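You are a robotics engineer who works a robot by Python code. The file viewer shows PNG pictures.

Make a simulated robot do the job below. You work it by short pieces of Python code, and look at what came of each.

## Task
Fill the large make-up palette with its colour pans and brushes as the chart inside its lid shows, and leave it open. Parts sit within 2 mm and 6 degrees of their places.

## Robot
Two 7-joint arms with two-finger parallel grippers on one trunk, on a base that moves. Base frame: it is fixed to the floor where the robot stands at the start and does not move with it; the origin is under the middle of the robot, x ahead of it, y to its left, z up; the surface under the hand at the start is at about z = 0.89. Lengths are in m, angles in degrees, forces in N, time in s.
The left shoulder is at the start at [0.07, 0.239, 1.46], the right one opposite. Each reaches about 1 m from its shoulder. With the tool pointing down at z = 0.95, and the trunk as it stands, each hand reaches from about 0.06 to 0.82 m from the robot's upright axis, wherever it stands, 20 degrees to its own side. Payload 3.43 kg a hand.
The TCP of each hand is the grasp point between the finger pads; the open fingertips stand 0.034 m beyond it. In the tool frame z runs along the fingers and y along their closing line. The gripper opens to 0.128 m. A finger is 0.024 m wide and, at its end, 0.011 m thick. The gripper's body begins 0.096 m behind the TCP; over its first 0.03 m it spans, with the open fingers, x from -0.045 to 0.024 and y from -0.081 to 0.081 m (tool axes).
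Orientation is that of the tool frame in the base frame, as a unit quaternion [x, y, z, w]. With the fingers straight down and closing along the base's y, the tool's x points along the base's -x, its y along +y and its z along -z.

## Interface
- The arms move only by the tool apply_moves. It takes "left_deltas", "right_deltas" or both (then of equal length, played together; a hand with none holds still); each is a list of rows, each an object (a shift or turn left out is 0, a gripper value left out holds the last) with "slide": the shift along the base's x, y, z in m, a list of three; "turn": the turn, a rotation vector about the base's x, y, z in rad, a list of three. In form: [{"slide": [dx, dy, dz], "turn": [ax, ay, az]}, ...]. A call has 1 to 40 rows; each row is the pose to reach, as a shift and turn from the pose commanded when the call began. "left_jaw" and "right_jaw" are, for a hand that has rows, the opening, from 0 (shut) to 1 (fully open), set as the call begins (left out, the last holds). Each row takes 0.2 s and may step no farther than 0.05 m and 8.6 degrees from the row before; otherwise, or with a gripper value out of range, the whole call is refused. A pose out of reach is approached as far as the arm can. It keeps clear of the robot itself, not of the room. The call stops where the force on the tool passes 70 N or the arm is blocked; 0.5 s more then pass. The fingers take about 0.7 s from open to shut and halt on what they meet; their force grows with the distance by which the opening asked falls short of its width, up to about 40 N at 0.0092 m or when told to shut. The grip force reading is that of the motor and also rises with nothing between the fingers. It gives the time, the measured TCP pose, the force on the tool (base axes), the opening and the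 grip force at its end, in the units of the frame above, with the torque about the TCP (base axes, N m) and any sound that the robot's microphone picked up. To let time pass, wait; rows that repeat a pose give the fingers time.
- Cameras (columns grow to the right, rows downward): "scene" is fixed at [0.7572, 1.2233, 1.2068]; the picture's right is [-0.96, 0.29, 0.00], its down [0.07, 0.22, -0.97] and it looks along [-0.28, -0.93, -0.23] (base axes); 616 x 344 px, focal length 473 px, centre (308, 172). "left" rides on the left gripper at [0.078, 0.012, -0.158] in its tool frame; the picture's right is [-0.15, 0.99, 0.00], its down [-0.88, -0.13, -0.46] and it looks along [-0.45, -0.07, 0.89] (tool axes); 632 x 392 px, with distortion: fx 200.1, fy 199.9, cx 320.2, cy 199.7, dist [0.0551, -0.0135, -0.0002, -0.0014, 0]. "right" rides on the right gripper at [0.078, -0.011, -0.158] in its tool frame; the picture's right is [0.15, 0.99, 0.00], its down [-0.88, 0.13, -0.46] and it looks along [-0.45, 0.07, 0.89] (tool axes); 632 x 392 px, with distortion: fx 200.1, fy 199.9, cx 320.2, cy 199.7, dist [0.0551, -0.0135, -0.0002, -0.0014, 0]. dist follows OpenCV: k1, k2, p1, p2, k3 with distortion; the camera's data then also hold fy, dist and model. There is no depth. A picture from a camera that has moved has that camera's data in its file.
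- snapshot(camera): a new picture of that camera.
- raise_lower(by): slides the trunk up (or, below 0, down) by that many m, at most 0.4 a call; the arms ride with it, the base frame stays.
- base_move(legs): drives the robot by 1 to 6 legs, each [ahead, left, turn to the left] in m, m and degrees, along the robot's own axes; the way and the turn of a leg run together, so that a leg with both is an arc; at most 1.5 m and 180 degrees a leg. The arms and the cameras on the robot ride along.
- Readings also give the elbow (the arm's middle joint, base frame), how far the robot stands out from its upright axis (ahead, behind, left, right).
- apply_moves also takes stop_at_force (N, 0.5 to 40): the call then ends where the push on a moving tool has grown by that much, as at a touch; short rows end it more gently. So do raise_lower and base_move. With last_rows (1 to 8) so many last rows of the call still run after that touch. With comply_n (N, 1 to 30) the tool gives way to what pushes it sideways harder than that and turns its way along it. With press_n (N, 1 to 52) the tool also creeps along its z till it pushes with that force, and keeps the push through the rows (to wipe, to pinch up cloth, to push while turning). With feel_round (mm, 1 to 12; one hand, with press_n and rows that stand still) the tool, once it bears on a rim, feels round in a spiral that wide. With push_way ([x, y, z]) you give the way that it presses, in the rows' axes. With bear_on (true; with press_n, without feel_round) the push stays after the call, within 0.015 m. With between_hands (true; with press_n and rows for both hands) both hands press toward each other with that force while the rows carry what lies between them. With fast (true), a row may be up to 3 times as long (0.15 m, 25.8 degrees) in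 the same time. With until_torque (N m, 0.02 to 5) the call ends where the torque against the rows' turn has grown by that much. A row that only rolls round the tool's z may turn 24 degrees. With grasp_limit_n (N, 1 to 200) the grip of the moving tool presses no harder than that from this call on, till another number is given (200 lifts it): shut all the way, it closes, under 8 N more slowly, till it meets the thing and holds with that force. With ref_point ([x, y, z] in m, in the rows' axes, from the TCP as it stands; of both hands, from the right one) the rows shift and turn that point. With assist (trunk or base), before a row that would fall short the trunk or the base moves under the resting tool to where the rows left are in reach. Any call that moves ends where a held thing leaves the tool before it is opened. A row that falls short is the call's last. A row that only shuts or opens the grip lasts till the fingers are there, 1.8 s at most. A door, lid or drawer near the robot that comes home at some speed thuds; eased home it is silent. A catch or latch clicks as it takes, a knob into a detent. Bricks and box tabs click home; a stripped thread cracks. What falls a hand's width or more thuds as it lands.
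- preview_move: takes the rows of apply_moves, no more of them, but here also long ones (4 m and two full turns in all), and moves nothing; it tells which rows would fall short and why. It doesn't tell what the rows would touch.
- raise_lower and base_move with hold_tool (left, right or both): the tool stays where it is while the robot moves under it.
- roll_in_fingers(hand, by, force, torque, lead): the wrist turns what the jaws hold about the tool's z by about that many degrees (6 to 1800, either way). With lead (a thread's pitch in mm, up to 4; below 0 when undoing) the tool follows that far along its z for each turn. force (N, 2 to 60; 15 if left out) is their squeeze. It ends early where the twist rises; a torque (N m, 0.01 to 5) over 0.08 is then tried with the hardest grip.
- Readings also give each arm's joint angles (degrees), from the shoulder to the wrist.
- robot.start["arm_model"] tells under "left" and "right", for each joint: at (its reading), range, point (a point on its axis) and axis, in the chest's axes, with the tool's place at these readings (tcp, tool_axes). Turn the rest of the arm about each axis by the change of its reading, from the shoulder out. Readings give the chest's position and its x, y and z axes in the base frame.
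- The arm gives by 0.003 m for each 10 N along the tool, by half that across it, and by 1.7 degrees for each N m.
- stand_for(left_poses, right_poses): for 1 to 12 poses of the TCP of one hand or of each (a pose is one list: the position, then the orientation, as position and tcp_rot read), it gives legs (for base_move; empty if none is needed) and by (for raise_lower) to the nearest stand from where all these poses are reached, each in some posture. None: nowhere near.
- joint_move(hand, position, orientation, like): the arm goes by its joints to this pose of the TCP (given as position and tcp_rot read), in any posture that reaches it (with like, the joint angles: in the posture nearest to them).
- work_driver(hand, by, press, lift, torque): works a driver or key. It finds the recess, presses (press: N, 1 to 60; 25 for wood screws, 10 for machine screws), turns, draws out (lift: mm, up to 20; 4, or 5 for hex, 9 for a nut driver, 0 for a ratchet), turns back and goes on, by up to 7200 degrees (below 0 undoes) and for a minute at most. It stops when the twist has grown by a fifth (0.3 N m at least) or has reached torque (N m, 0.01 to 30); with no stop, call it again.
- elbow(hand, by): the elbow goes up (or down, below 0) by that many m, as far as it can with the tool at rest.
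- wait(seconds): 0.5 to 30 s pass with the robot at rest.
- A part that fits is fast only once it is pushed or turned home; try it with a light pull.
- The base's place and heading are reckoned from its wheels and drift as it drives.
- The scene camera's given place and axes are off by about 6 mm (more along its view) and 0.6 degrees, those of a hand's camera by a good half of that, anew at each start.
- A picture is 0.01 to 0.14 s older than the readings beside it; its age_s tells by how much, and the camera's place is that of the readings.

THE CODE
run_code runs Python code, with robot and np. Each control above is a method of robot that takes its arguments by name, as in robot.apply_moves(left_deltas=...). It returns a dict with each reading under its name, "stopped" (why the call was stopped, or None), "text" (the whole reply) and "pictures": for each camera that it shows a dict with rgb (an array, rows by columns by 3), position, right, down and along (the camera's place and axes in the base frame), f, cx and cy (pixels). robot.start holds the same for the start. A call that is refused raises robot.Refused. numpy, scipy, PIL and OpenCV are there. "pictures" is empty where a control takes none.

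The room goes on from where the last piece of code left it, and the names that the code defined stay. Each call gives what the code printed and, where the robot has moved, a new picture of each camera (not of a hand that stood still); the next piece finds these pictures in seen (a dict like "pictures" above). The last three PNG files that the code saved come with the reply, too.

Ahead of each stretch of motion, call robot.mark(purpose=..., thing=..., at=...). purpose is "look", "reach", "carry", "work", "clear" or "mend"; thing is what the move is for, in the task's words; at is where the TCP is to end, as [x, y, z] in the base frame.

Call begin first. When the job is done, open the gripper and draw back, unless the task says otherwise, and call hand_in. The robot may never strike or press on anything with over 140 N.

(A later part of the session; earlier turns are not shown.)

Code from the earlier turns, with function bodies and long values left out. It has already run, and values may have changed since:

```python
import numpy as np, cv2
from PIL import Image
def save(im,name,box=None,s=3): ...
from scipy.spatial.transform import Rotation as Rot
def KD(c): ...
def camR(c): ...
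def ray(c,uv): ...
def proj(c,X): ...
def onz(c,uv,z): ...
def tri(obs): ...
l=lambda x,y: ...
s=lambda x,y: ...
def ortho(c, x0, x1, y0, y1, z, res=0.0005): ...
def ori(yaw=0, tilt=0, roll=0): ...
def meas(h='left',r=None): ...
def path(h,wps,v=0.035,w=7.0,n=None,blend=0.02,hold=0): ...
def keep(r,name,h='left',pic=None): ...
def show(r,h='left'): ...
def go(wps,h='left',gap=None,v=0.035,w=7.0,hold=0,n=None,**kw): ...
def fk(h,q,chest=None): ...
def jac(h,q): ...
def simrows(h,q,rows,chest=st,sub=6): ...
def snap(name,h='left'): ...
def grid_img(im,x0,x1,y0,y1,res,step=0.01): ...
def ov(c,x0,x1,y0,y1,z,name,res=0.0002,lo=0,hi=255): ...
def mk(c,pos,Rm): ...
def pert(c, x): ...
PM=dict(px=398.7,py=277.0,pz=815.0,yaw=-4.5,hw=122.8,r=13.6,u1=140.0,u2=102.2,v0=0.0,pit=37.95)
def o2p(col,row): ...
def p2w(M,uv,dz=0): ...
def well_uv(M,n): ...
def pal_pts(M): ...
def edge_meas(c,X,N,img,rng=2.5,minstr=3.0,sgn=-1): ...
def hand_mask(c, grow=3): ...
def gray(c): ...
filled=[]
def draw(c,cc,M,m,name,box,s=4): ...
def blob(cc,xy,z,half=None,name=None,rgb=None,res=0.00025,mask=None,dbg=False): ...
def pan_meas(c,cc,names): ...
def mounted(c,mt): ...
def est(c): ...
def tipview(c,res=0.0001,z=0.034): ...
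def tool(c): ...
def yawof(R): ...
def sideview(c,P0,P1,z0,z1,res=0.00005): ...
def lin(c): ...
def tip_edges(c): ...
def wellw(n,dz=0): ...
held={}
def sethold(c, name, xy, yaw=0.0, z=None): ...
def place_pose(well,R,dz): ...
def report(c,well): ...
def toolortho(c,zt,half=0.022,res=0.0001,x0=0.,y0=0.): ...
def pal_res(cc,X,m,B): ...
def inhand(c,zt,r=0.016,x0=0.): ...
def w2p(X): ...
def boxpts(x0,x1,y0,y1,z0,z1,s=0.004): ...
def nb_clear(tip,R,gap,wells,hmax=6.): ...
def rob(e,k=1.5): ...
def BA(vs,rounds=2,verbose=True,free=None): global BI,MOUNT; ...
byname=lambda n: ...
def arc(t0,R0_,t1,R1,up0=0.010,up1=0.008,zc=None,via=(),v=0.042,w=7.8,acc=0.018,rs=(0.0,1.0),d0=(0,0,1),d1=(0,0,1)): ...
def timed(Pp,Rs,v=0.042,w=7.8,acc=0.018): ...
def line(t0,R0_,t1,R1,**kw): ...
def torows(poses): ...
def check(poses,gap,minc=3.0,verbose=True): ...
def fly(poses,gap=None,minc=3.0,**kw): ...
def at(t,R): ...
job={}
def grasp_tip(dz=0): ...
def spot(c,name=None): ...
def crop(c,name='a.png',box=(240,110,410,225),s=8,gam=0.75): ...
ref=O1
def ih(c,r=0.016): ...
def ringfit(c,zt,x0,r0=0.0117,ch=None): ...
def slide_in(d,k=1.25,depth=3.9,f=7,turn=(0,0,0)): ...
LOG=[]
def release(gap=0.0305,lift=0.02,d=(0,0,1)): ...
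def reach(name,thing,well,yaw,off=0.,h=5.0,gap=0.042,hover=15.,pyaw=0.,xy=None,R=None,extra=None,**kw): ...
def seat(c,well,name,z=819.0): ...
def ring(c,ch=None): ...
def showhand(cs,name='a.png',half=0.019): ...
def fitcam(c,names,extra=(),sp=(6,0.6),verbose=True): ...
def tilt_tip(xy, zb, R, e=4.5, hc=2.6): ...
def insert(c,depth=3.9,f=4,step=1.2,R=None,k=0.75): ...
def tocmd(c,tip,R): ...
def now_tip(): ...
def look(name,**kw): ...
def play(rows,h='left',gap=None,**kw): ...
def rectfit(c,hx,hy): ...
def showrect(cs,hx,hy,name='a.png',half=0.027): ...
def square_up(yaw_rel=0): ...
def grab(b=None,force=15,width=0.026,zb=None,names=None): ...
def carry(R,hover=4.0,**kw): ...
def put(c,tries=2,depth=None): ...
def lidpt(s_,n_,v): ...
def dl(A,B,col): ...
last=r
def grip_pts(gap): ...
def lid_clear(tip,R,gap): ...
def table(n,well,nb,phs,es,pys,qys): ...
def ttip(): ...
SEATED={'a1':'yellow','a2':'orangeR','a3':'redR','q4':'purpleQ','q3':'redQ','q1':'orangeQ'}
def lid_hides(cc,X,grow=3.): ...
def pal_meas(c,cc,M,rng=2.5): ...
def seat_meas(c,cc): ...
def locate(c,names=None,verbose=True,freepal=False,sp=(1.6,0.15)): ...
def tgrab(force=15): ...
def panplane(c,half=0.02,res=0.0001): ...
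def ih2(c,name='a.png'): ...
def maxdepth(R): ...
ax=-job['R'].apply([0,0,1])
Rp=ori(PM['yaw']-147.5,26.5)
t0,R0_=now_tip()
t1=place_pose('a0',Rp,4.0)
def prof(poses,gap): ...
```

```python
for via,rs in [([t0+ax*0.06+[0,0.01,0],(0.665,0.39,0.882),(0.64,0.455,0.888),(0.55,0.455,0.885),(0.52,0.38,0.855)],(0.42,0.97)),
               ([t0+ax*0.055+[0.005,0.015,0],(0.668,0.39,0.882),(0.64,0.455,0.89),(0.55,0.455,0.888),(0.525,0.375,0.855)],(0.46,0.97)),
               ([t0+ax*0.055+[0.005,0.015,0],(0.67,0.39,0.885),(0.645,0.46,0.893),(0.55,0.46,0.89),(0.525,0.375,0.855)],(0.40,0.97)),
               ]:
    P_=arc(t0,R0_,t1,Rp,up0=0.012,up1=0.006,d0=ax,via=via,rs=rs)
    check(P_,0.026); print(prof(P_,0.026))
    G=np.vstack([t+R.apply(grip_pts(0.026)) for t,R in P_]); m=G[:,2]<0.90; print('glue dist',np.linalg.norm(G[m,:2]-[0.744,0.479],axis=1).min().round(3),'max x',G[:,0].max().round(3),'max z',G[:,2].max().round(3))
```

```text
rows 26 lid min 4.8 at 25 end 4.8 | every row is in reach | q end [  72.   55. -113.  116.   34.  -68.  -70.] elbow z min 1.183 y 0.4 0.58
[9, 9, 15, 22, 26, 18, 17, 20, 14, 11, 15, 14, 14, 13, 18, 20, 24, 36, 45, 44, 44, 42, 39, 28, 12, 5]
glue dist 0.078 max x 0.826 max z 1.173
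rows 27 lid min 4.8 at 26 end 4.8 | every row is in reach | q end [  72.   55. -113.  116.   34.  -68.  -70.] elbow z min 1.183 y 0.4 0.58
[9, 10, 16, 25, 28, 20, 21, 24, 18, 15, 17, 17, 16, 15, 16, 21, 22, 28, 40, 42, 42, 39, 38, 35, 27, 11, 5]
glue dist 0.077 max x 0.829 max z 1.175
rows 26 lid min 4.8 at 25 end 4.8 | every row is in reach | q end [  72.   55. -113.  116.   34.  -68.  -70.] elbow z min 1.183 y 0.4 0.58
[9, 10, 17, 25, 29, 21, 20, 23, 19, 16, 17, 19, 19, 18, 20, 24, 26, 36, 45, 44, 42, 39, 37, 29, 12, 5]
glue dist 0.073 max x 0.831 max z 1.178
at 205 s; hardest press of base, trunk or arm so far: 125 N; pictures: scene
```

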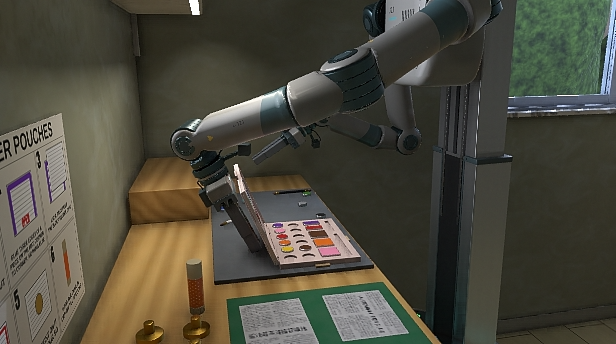

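```python
def hit(c,u,v,z):
    d=np.array(c['along'])+(u-c['cx'])/c['f']*np.array(c['right'])+(v-c['cy'])/c['f']*np.array(c['down']); p=np.array(c['position']); return p+d*(z-p[2])/d[2]
for uv in [(130,226),(100,290),(76,342)]: print(hit(seen['scene'],*uv,0.80))
rows=torows(P_); sim=simrows('left',last['left_joint angles'],rows,last,sub=1)
W=np.array([s_[1][5] for s_ in sim]); print(np.round(W[:14],3)); 
print([round(l['r']['left_position'][0],3) if 'left_position' in l['r'] else None for l in LOG[-5:]])
```

```text
[0.8636 0.0297 0.8   ]
[0.8939 0.3695 0.8   ]
[0.9079 0.5329 0.8   ]
[[0.721 0.264 1.074]
 [0.735 0.272 1.098]
 [0.753 0.302 1.118]
 [0.767 0.339 1.129]
 [0.774 0.38  1.138]
 [0.769 0.4   1.142]
 [0.758 0.4   1.144]
 [0.743 0.396 1.145]
 [0.725 0.389 1.146]
 [0.704 0.38  1.146]
 [0.682 0.37  1.146]
 [0.658 0.361 1.145]
 [0.634 0.353 1.145]
 [0.609 0.345 1.144]]
[0.517, 0.514, 0.625, 0.62, 0.62]
at 205 s; hardest press of base, trunk or arm so far: 125 N; pictures: none, as the robot has not moved
```

```python
c=carry(Rp,hover=4.0,up0=0.012,up1=0.006,d0=ax,via=via,rs=rs,minc=3)
print(last['left_finger_gap']); _=ih2(c); crop(c,'b.png')
```

```text
rows 26 lid min 5.1 at 25 end 5.1 | every row is in reach | q end [  72.   55. -113.  116.   34.  -68.  -70.] elbow z min 1.183 y 0.4 0.58
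left t 210.6 pos [0.5396 0.3566 0.8631] err mm [-0.7 -0.4 -1.6] rot err [-0.42 -0.07  0.2 ] F [-0.9, 0.1, 0.0] gap 0.0247 gf 14.7 stopped None
hover_a0 x [ 1.15 -0.5  -0.03  0.07 -0.04  0.07] edges 24 1.57 pans 0  seated 0   
   tip [556.35 364.04 825.43] sd [0.14 0.16 0.5 ] yaw -152.21 z [ 0.3976  0.1967 -0.8962] | tcp-cmd [ 2.57  0.38 -8.82]
  part - well mm [0.68 0.4  2.97] up [-0.0106  0.0103  0.9999] yaw-pal -142.64
0.0247
in hand shift 0.01 0.03 radii 16.7 13.92
at 211 s; hardest press of base, trunk or arm so far: 125 N; pictures: scene, left, a.png, b.png
```

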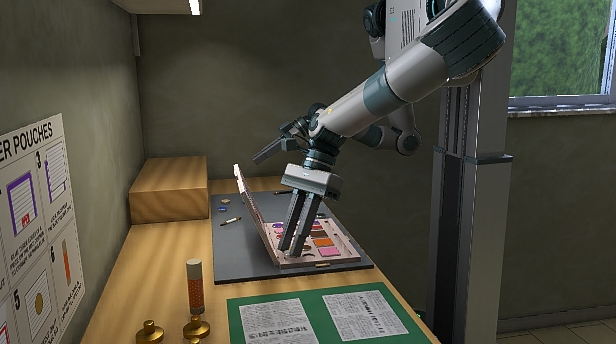

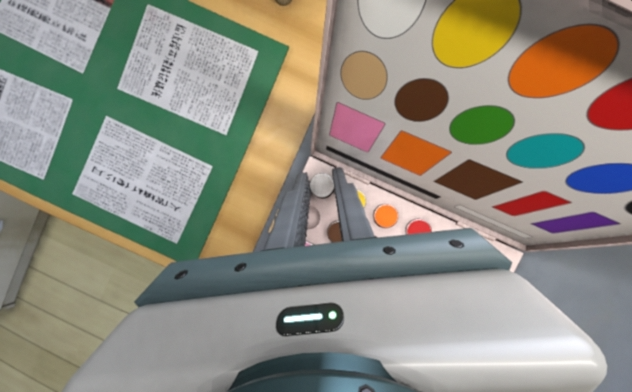

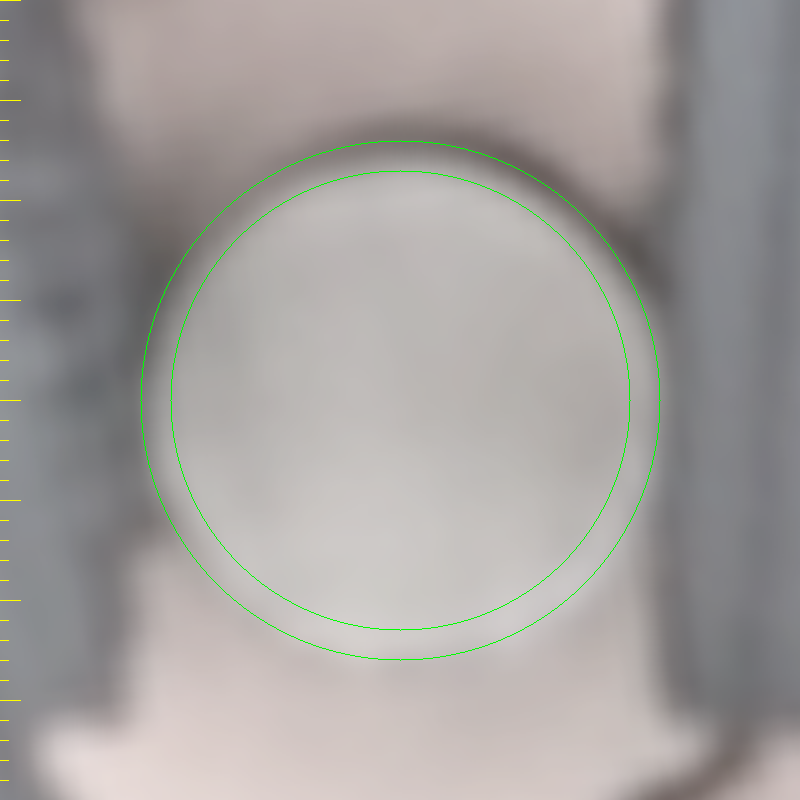

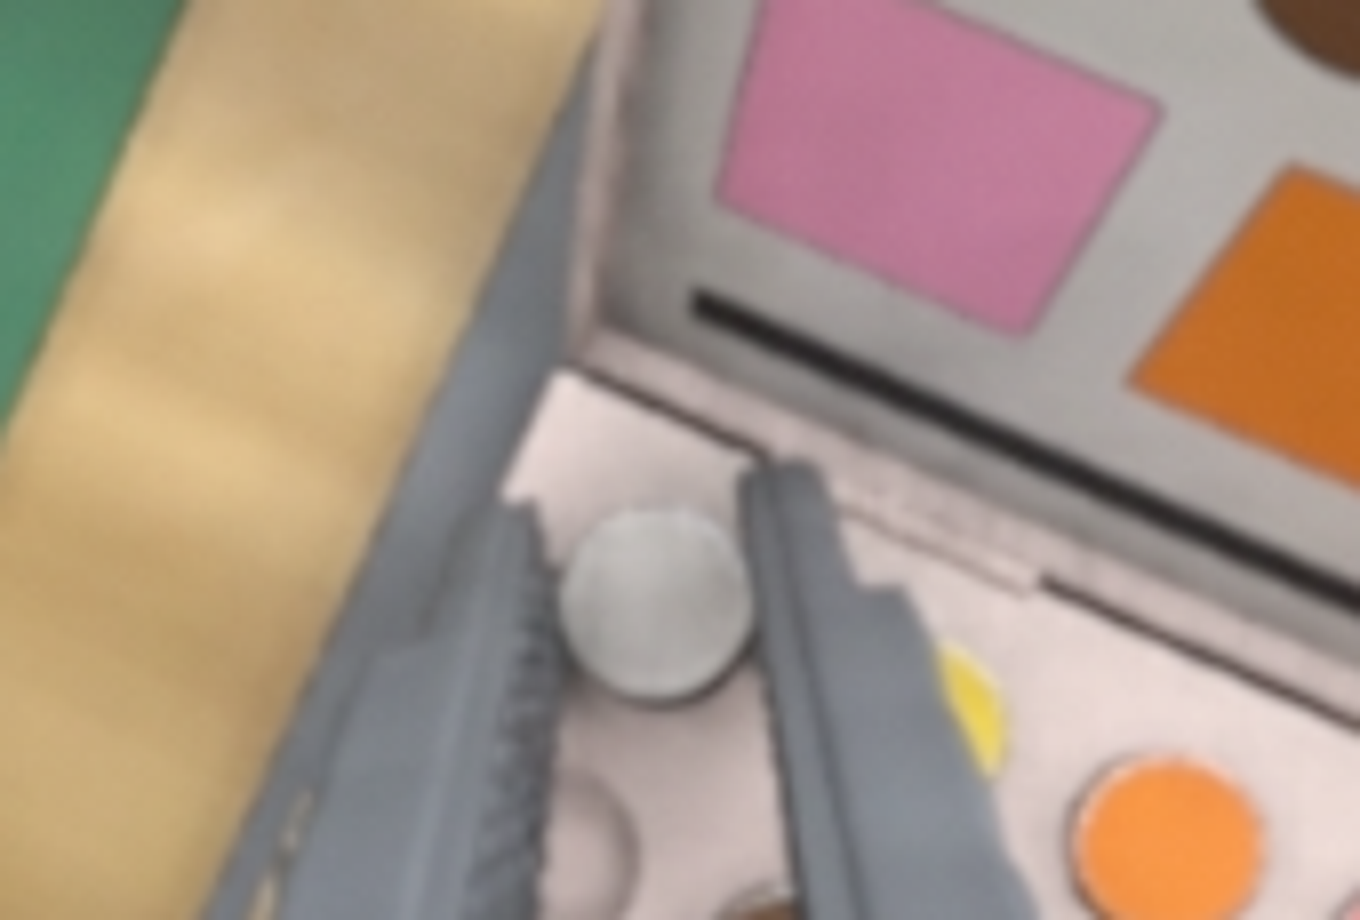

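```python
print(SEATED)
def drawm(c,name='b.png',box=(280,135,450,245),s=8):
    im=Image.fromarray((255*(c['rgb']/255.)**0.9).astype(np.uint8)).crop(box).resize(((box[2]-box[0])*s,(box[3]-box[1])*s),Image.BICUBIC); im=np.array(im); e=est(c)
    def pl(uv,dz,col):
        p=proj(e,p2w(PM,np.array(uv,float),dz)); p=((p-box[:2]+0.5)*s-0.5); cv2.polylines(im,[np.round(p*16).astype(np.int32)],False,col,1,cv2.LINE_AA,4)
    a=np.linspace(0,2*np.pi,50)
    for n in ['a%d'%i for i in range(6)]+['b%d'%i for i in range(6)]:
        if n in filled: pl(well_uv(PM,n)+13*np.c_[np.cos(a),np.sin(a)],4.3,(0,255,0))
        else: pl(well_uv(PM,n)+13.3*np.c_[np.cos(a),np.sin(a)],0,(0,0,255))
    for sg in(1,-1): pl(np.c_[np.linspace(0,165,30),np.full(30,122*sg)],0,(255,0,0))
    pl(np.c_[np.full(30,165),np.linspace(-122,122,30)],0,(255,0,0)); pl(np.c_[np.full(30,0),np.linspace(-122,122,30)],0,(255,0,0))
    Image.fromarray(im).save(name)
drawm(c)
```

```text
{'a1': 'yellow', 'a2': 'orangeR', 'a3': 'redR', 'q4': 'purpleQ', 'q3': 'redQ', 'q1': 'orangeQ', 'a5': 'purple'}
at 211 s; hardest press of base, trunk or arm so far: 125 N; pictures: b.png
```

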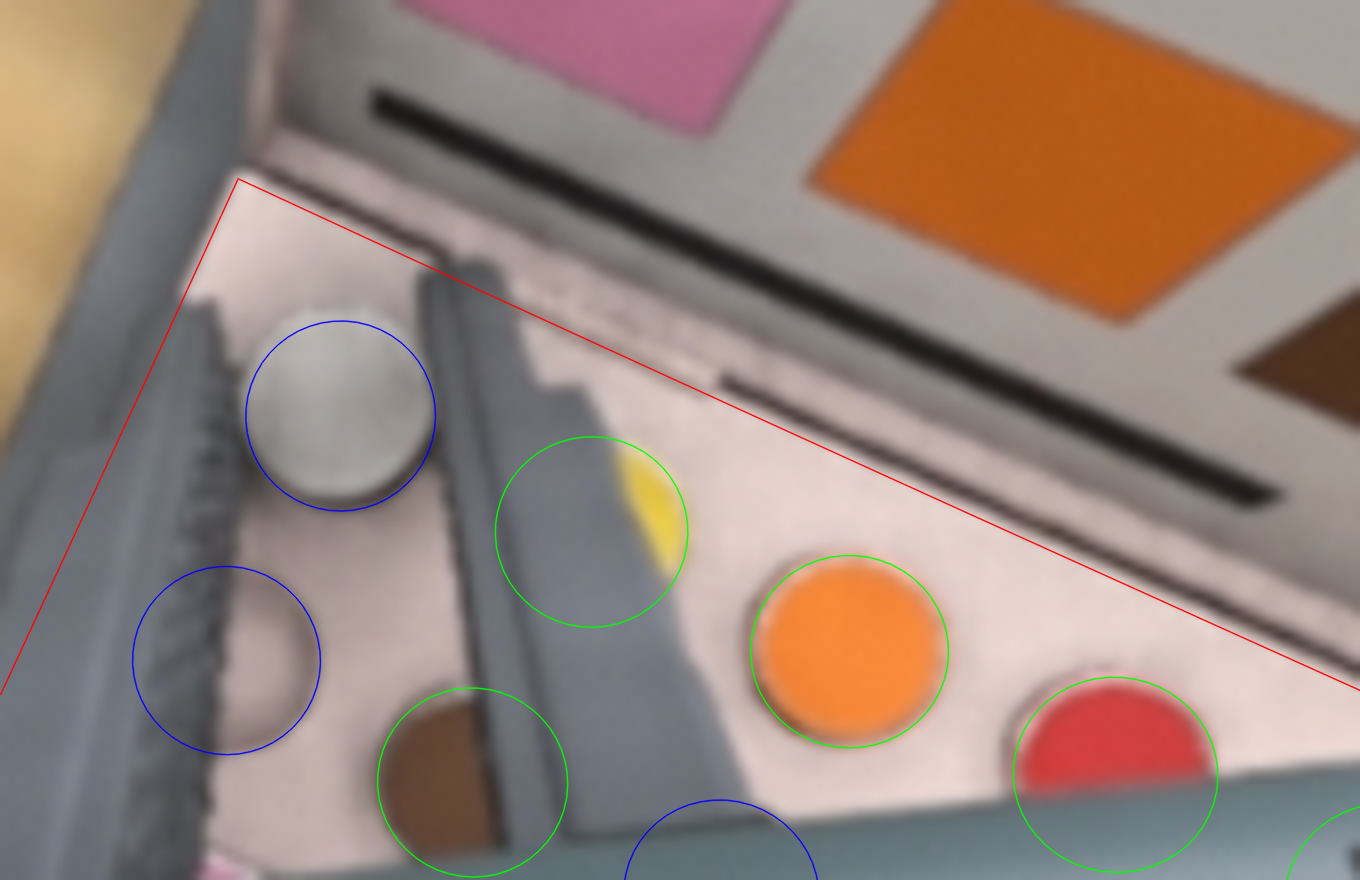

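```python
print(maxdepth(Rp)); c=insert(c,depth=2.2,k=0.9); drawm(c); t,R=tool(c); print(lid_clear(t,R,0.029),nb_clear(t,R,0.029,filled))
```

```text
2.3358159340633393
left t 211.9 pos [0.5395 0.3565 0.8598] err mm [-0.3  0.3  0.3] rot err [-0.56 -0.14  0.25] F [0.5, -0.8, -0.2] gap 0.0247 gf 15.0 stopped None
in_a0 x [ 2.1  -1.3  -0.29  0.09 -0.07  0.08] edges 25 2.17 pans 0  seated 0   
   tip [556.1  363.52 821.31] sd [0.14 0.15 0.47] yaw -152.22 z [ 0.3981  0.1982 -0.8957] | tcp-cmd [ 2.8   0.62 -7.76]
  part - well mm [ 0.44 -0.11 -1.16] up [-0.0111  0.0085  0.9999] yaw-pal -142.65
1.7637213966658134 2.516380290740475
at 212 s; hardest press of base, trunk or arm so far: 125 N; pictures: scene, left, b.png
```

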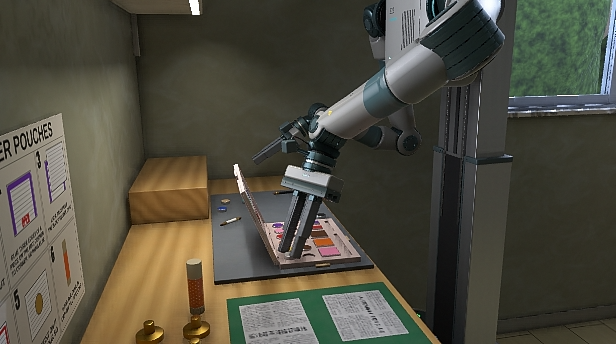

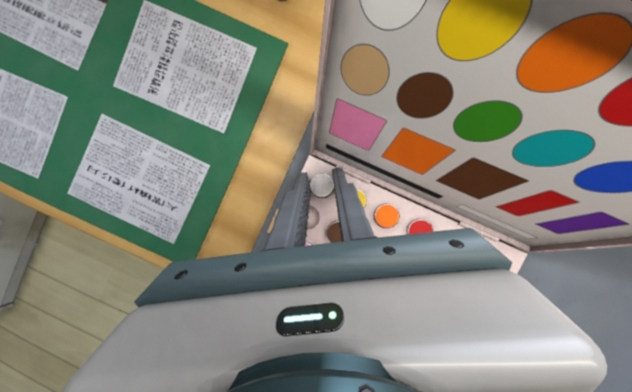

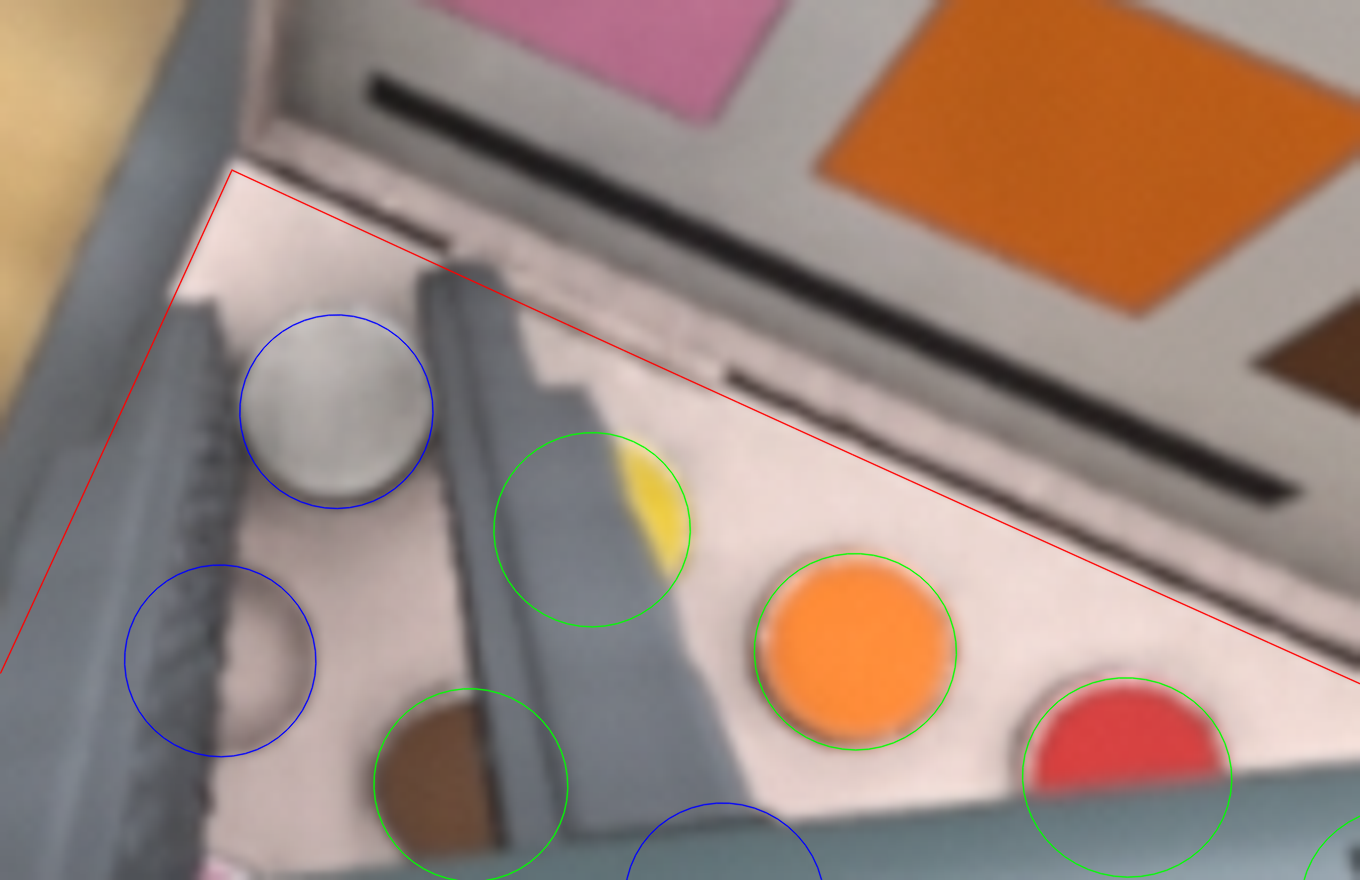

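```python
r=play([{'slide':[-0.0002,0.00005,-0.0006]},{'slide':[-0.0003,0.0001,-0.0012]}],stop_at_force=4)
c=look('in_a0',names=[]); job['d']=report(c,'a0'); drawm(c)
```

```text
left t 212.4 pos [0.5388 0.3558 0.8582] err mm [-0.7 -0.5 -0.1] rot err [-0.38  0.54  0.3 ] F [-1.4, -0.3, 0.1] gap 0.0248 gf 15.2 stopped None
in_a0 x [ 2.16 -0.53 -0.4   0.05 -0.07  0.05] edges 20 0.68 pans 0  seated 0   
   tip [555.93 363.41 819.91] sd [0.14 0.15 0.47] yaw -152.21 z [ 0.3879  0.1996 -0.8999] | tcp-cmd [ 3.28  0.36 -7.81]
  part - well mm [ 0.18 -0.21 -2.49] up [0.0003 0.007  1.    ] yaw-pal -142.63
at 212 s; hardest press of base, trunk or arm so far: 125 N; pictures: scene, b.png
```

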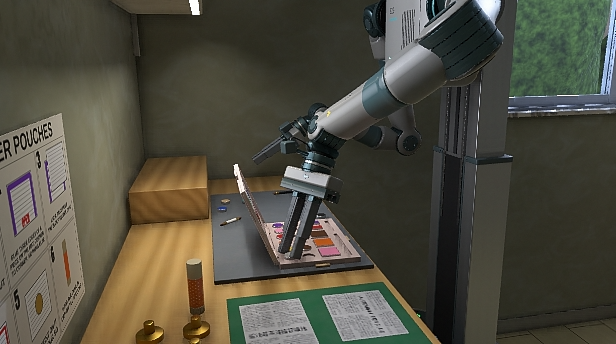

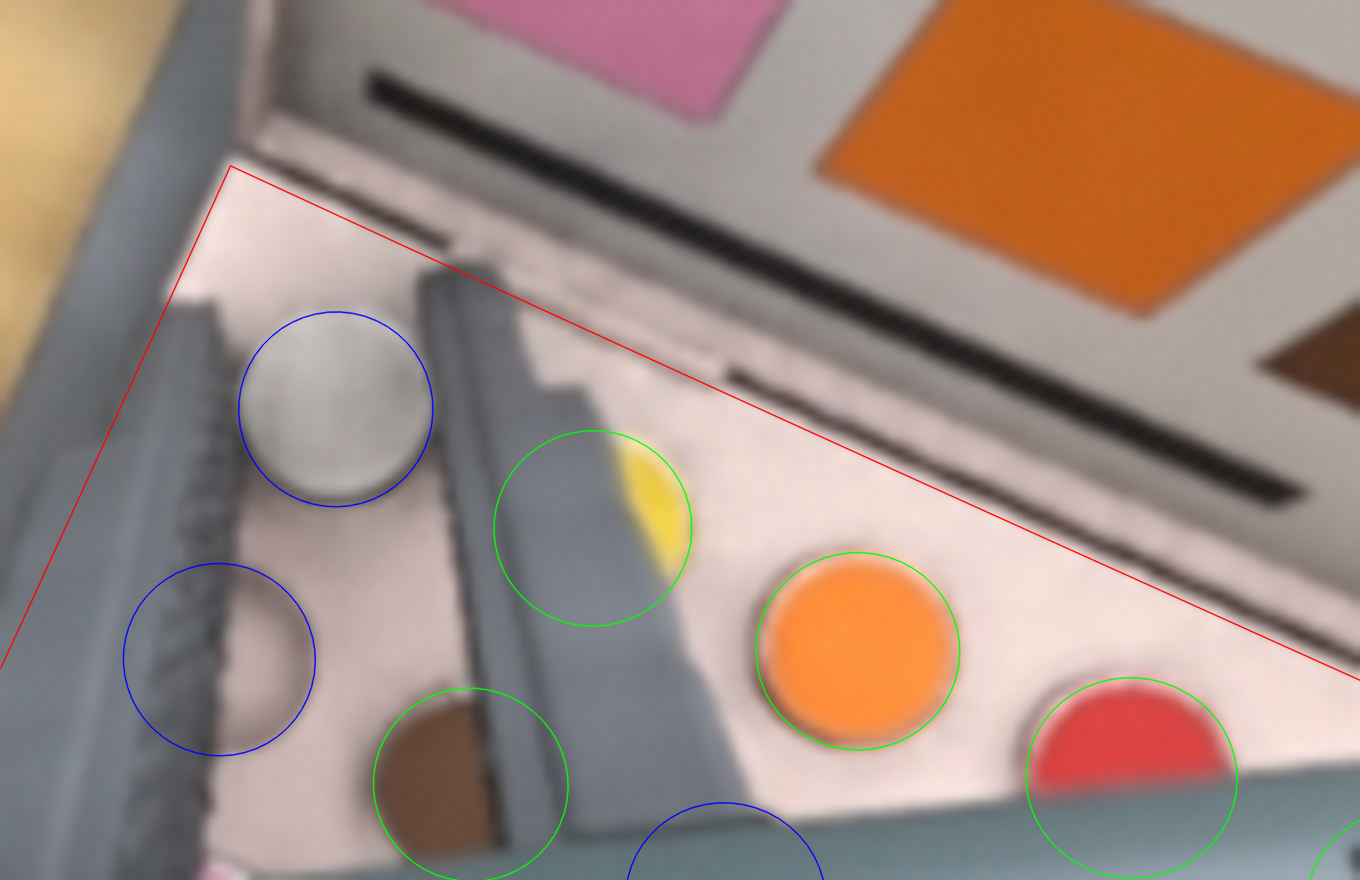

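```python
r=release(gap=0.029,lift=0.02,d=(-0.2,0.0,0.98))
c=look('after_a0',names=[]); drawm(c)
def search(well,fl,h=3.2,gap=0.030):
    out=[]
    for y in range(-230,131,5):
        best=(-9,0,0)
        for off in np.arange(-7,7.1,1):
            R=ori(PM['yaw']+y); o=np.array([-off,0,h])*1e-3; t=wellw(well,-3)-R.apply(o); nb=nb_clear(t,R,gap,fl)
            if nb>0.8:
                lc=lid_clear(t,R,gap)
                if lc>3: out.append((y,off,round(nb,1),round(lc)))
    return out
o_=search('b2',filled); print([x for x in o_ if abs(x[1])<=5 and x[2]>=1.5])
```

```text
left t 214.2 pos [0.5358 0.3567 0.8767] err mm [ 0.3  0.4 -1.2] rot err [-0.4   0.16  0.28] F [0.4, 0.3, -0.3] gap 0.0286 gf 0.2 stopped None
after_a0 x [ 1.23 -0.65 -0.35 -0.03 -0.05 -0.03] edges 17 0.66 pans 0  seated 0   
   tip [552.08 363.38 839.76] sd [0.21 0.19 0.81] yaw -152.22 z [ 0.3912  0.1982 -0.8987] | tcp-cmd [ 3.32  0.38 -7.6 ]
[(-225, np.float64(0.0), np.float64(1.9), 36), (-215, np.float64(4.0), np.float64(1.7), 35), (-45, np.float64(0.0), np.float64(1.9), 36), (-35, np.float64(-4.0), np.float64(1.7), 35)]
at 214 s; hardest press of base, trunk or arm so far: 125 N; pictures: scene, left, b.png
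```

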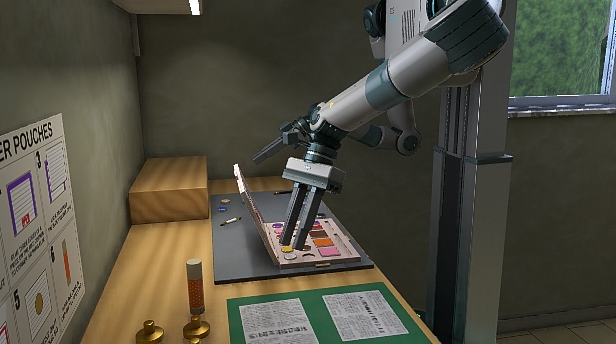

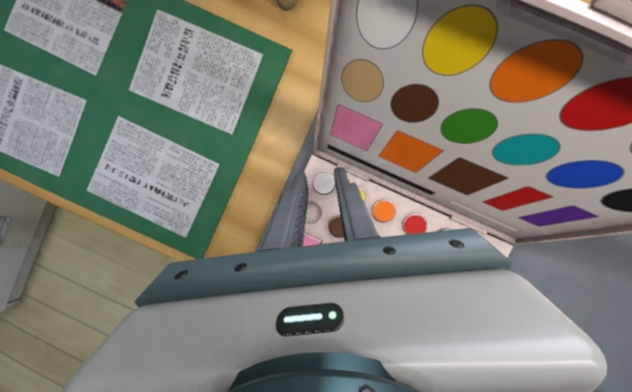

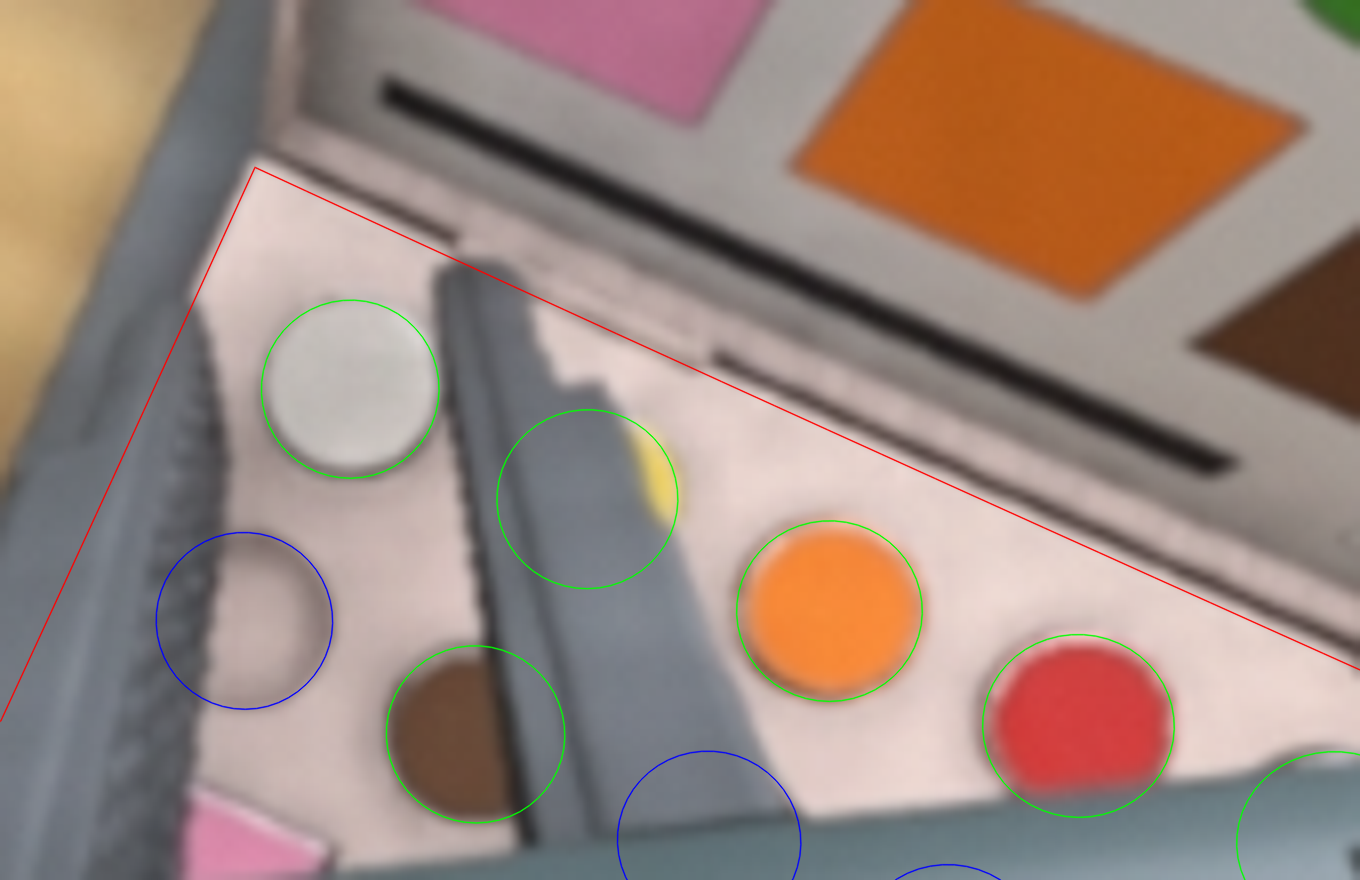

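```python
c=reach('green','green round colour pan','b2',-80,0.0,3.2,0.036,14.0,via=[(0.53,0.33,0.85),(0.47,0.2,0.85),(0.39,-0.06,0.845),(0.3833,-0.0967,0.838)],rs=(0.04,0.95))
b=spot(c); crop(c,'b.png')
```

```text
rows 15 lid min 13.4 at 0 end 252.1 | every row is in reach | q end [ 50.   4. -88. 106.  51. -99.  18.] elbow z min 1.066 y 0.24 0.58
left t 218.4 pos [ 0.381 -0.098  0.861] err mm [ 1.  -0.9 -1.1] rot err [-0.15 -0.05 -0.02] F [0.7, -0.1, 0.5] gap 0.0357 gf 0.1 stopped None
over_green x [ 2.47  1.51 -1.59  0.04 -0.06 -0.08] edges 0  pans 4 0.13 seated 0  pal moved [0. 0. 0.] 
   tip [384.15 -97.03 818.42] sd [0.21 0.26 0.47] yaw -80.28 z [ 0.0025  0.0019 -1.    ] | tcp-cmd [ 4.06  0.02 -9.68]
green seen at [383.16 -96.95] map [383.32 -96.73] area 455 a2 -87.9 a4 -38.08
at 218 s; hardest press of base, trunk or arm so far: 125 N; pictures: scene, left, b.png
```

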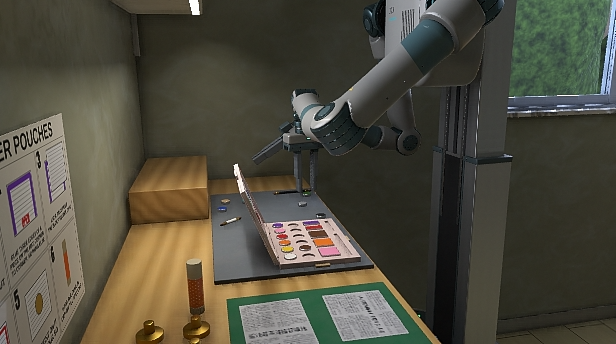

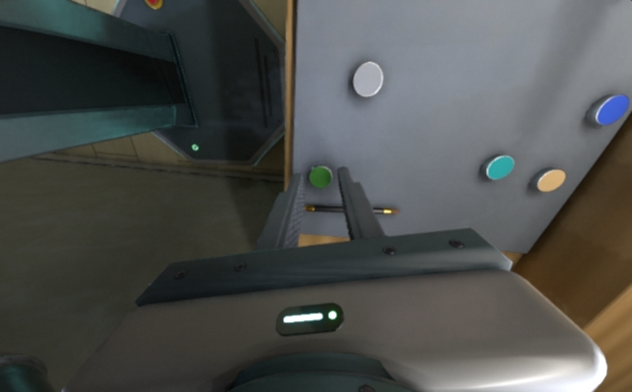

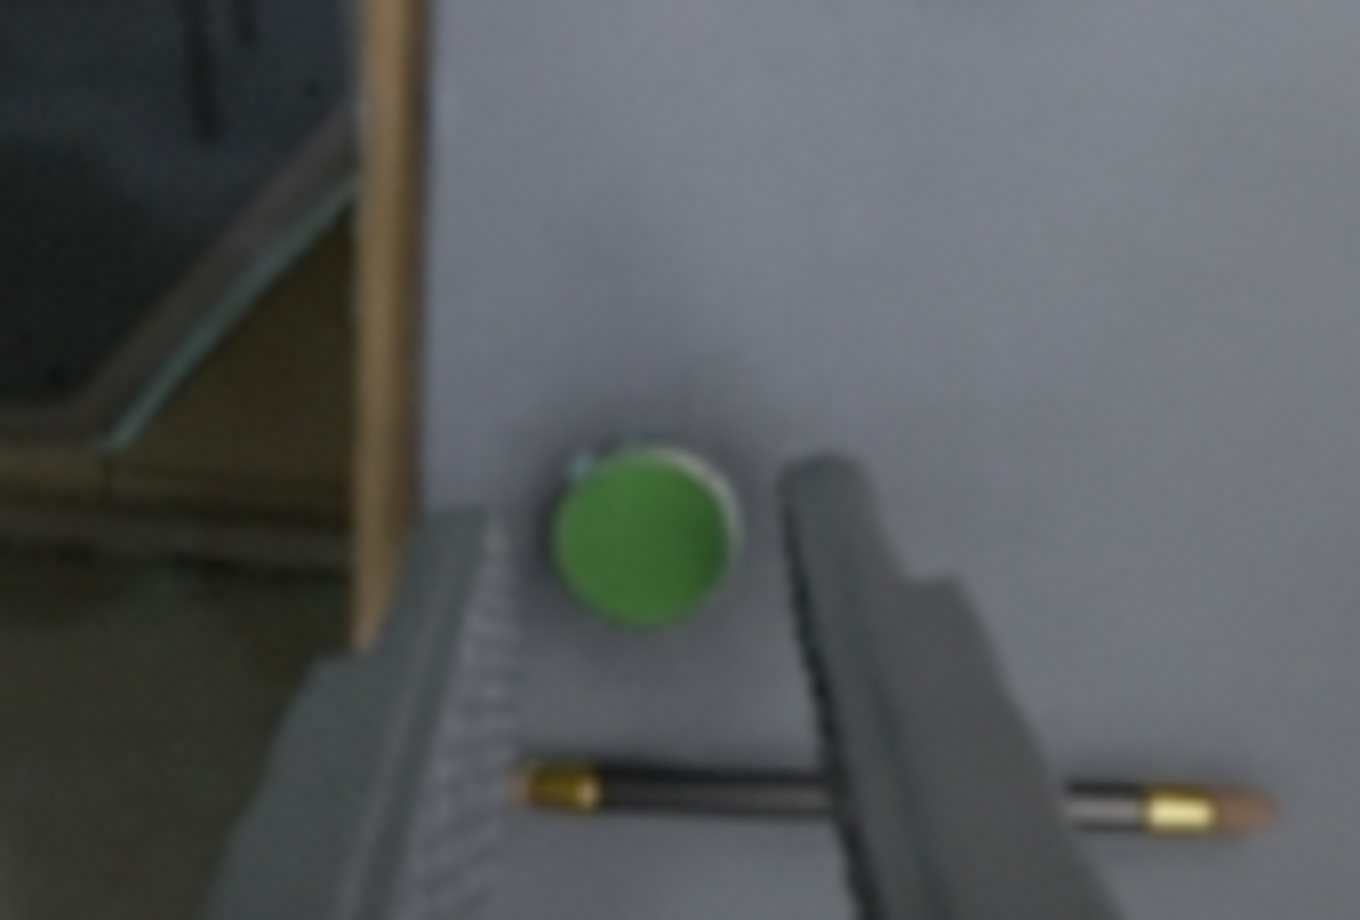

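```python
cg=c
g=grab(b,force=16); square_up(); print(ih(g)); _=ih2(g)
```

```text
rows 2 lid min 247.9 at 1 end 247.9 | every row is in reach | q end [ 49.   5. -89. 105.  50. -98.  17.] elbow z min 1.063 y 0.24 0.24
left t 219.3 pos [ 0.3783 -0.096   0.8498] err mm [-0.8  1.  -0.4] rot err [-0.13 -0.08 -0.08] F [-1.2, -0.2, -0.1] gap 0.0357 gf 0.0 stopped None
left t 220.4 pos [ 0.3792 -0.0969  0.8495] err mm [ 0.1  0.1 -0.7] rot err [-0.07  0.17 -0.08] F [-0.5, -0.3, -0.9] gap 0.0247 gf 15.0 stopped None
grip_green x [ 1.58  1.72  0.39  0.04 -0.09  0.07] edges 0  pans 2 0.01 seated 0   
   tip [381.06 -97.27 808.46] sd [0.69 0.55 0.75] yaw -80.07 z [-0.0009  0.0011 -1.    ] | tcp-cmd [ 2.   -0.34 -7.72]
held [-0.05  2.12  5.16]
[-1.0148 -0.1732 11.8168]
in hand shift -0.97 -0.02 radii 11.75 11.95
at 220 s; hardest press of base, trunk or arm so far: 125 N; pictures: scene, left, a.png
```

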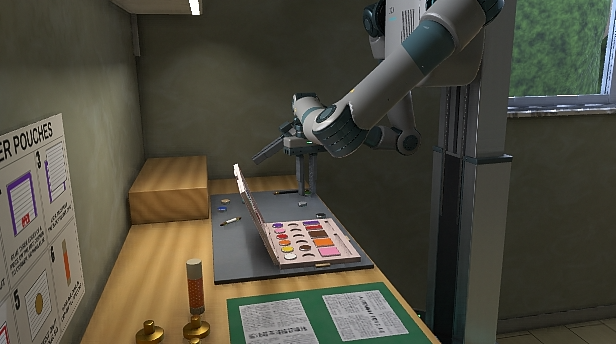

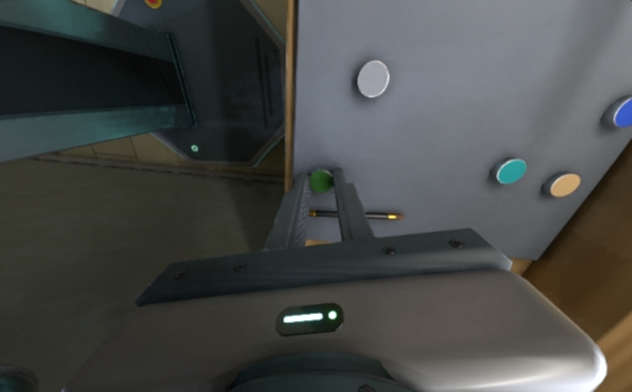

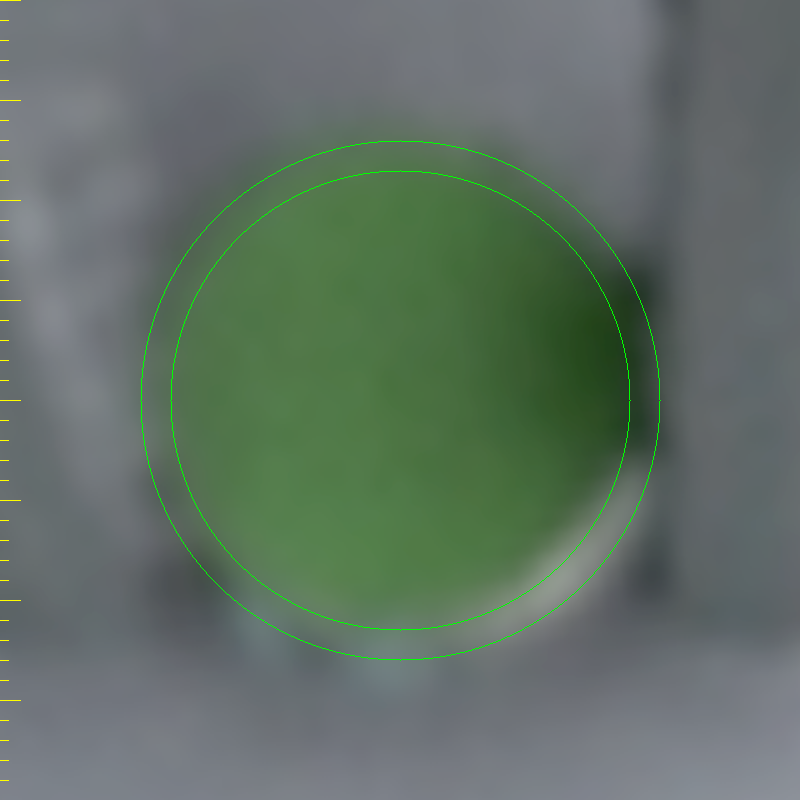

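```python
held['o'][2]=0.0035; dx,dy,ex,ey=ih2(g); held['o']+=ex*(dx-0.0003); print(held['o'])
ref['x']=cg['x'].copy()
for y in(-47,-46,-45,-44,-43,-42):
    R=ori(PM['yaw']+y); print(y,round(nb_clear(place_pose('b2',R,-3),R,0.030,filled),1))
```

```text
in hand shift -0.3 0.08 radii 11.66 11.85
[-0.0006 -0.0001  0.0035]
-47 1.7
-46 1.7
-45 1.2
-44 0.8
-43 0.4
-42 -0.0
at 220 s; hardest press of base, trunk or arm so far: 125 N; pictures: a.png
```

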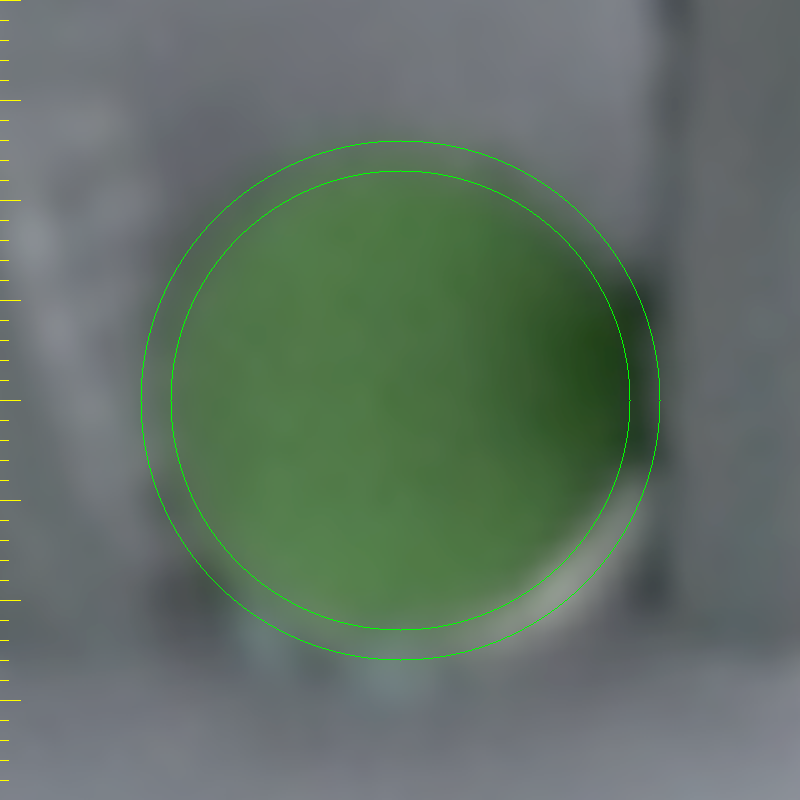

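```python
Rp=ori(PM['yaw']-46.4)
c=carry(Rp,hover=4.0); dx,dy,ex,ey=ih2(c); print(ih(c)); drawm(c,box=(235,115,405,225))
```

```text
rows 13 lid min 39.0 at 12 end 39.0 | every row is in reach | q end [ 49.  51. -73. 110.  61. -84.   5.] elbow z min 1.067 y 0.24 0.55
left t 224.2 pos [0.5034 0.289  0.8652] err mm [ 0.5 -0.3 -0.8] rot err [ 0.04 -0.27  0.26] F [-0.3, 0.1, 0.3] gap 0.0247 gf 15.0 stopped None
hover_b2 x [ 1.29  0.97 -0.86  0.24  0.09  0.01] edges 282 1.3 pans 0  seated 1 0.47  
   tip [506.15 289.49 824.4 ] sd [0.05 0.06 0.25] yaw -51.1 z [ 0.0027  0.0106 -0.9999] | tcp-cmd [ 3.19 -0.15 -7.59]
  part - well mm [0.71 0.8  6.11] up [-0.0027 -0.0106  0.9999] yaw-pal -46.3
in hand shift 0.71 -0.22 radii 11.28 11.05
[ 0.0686 -0.3662 11.1579]
at 224 s; hardest press of base, trunk or arm so far: 125 N; pictures: scene, left, a.png, b.png
```

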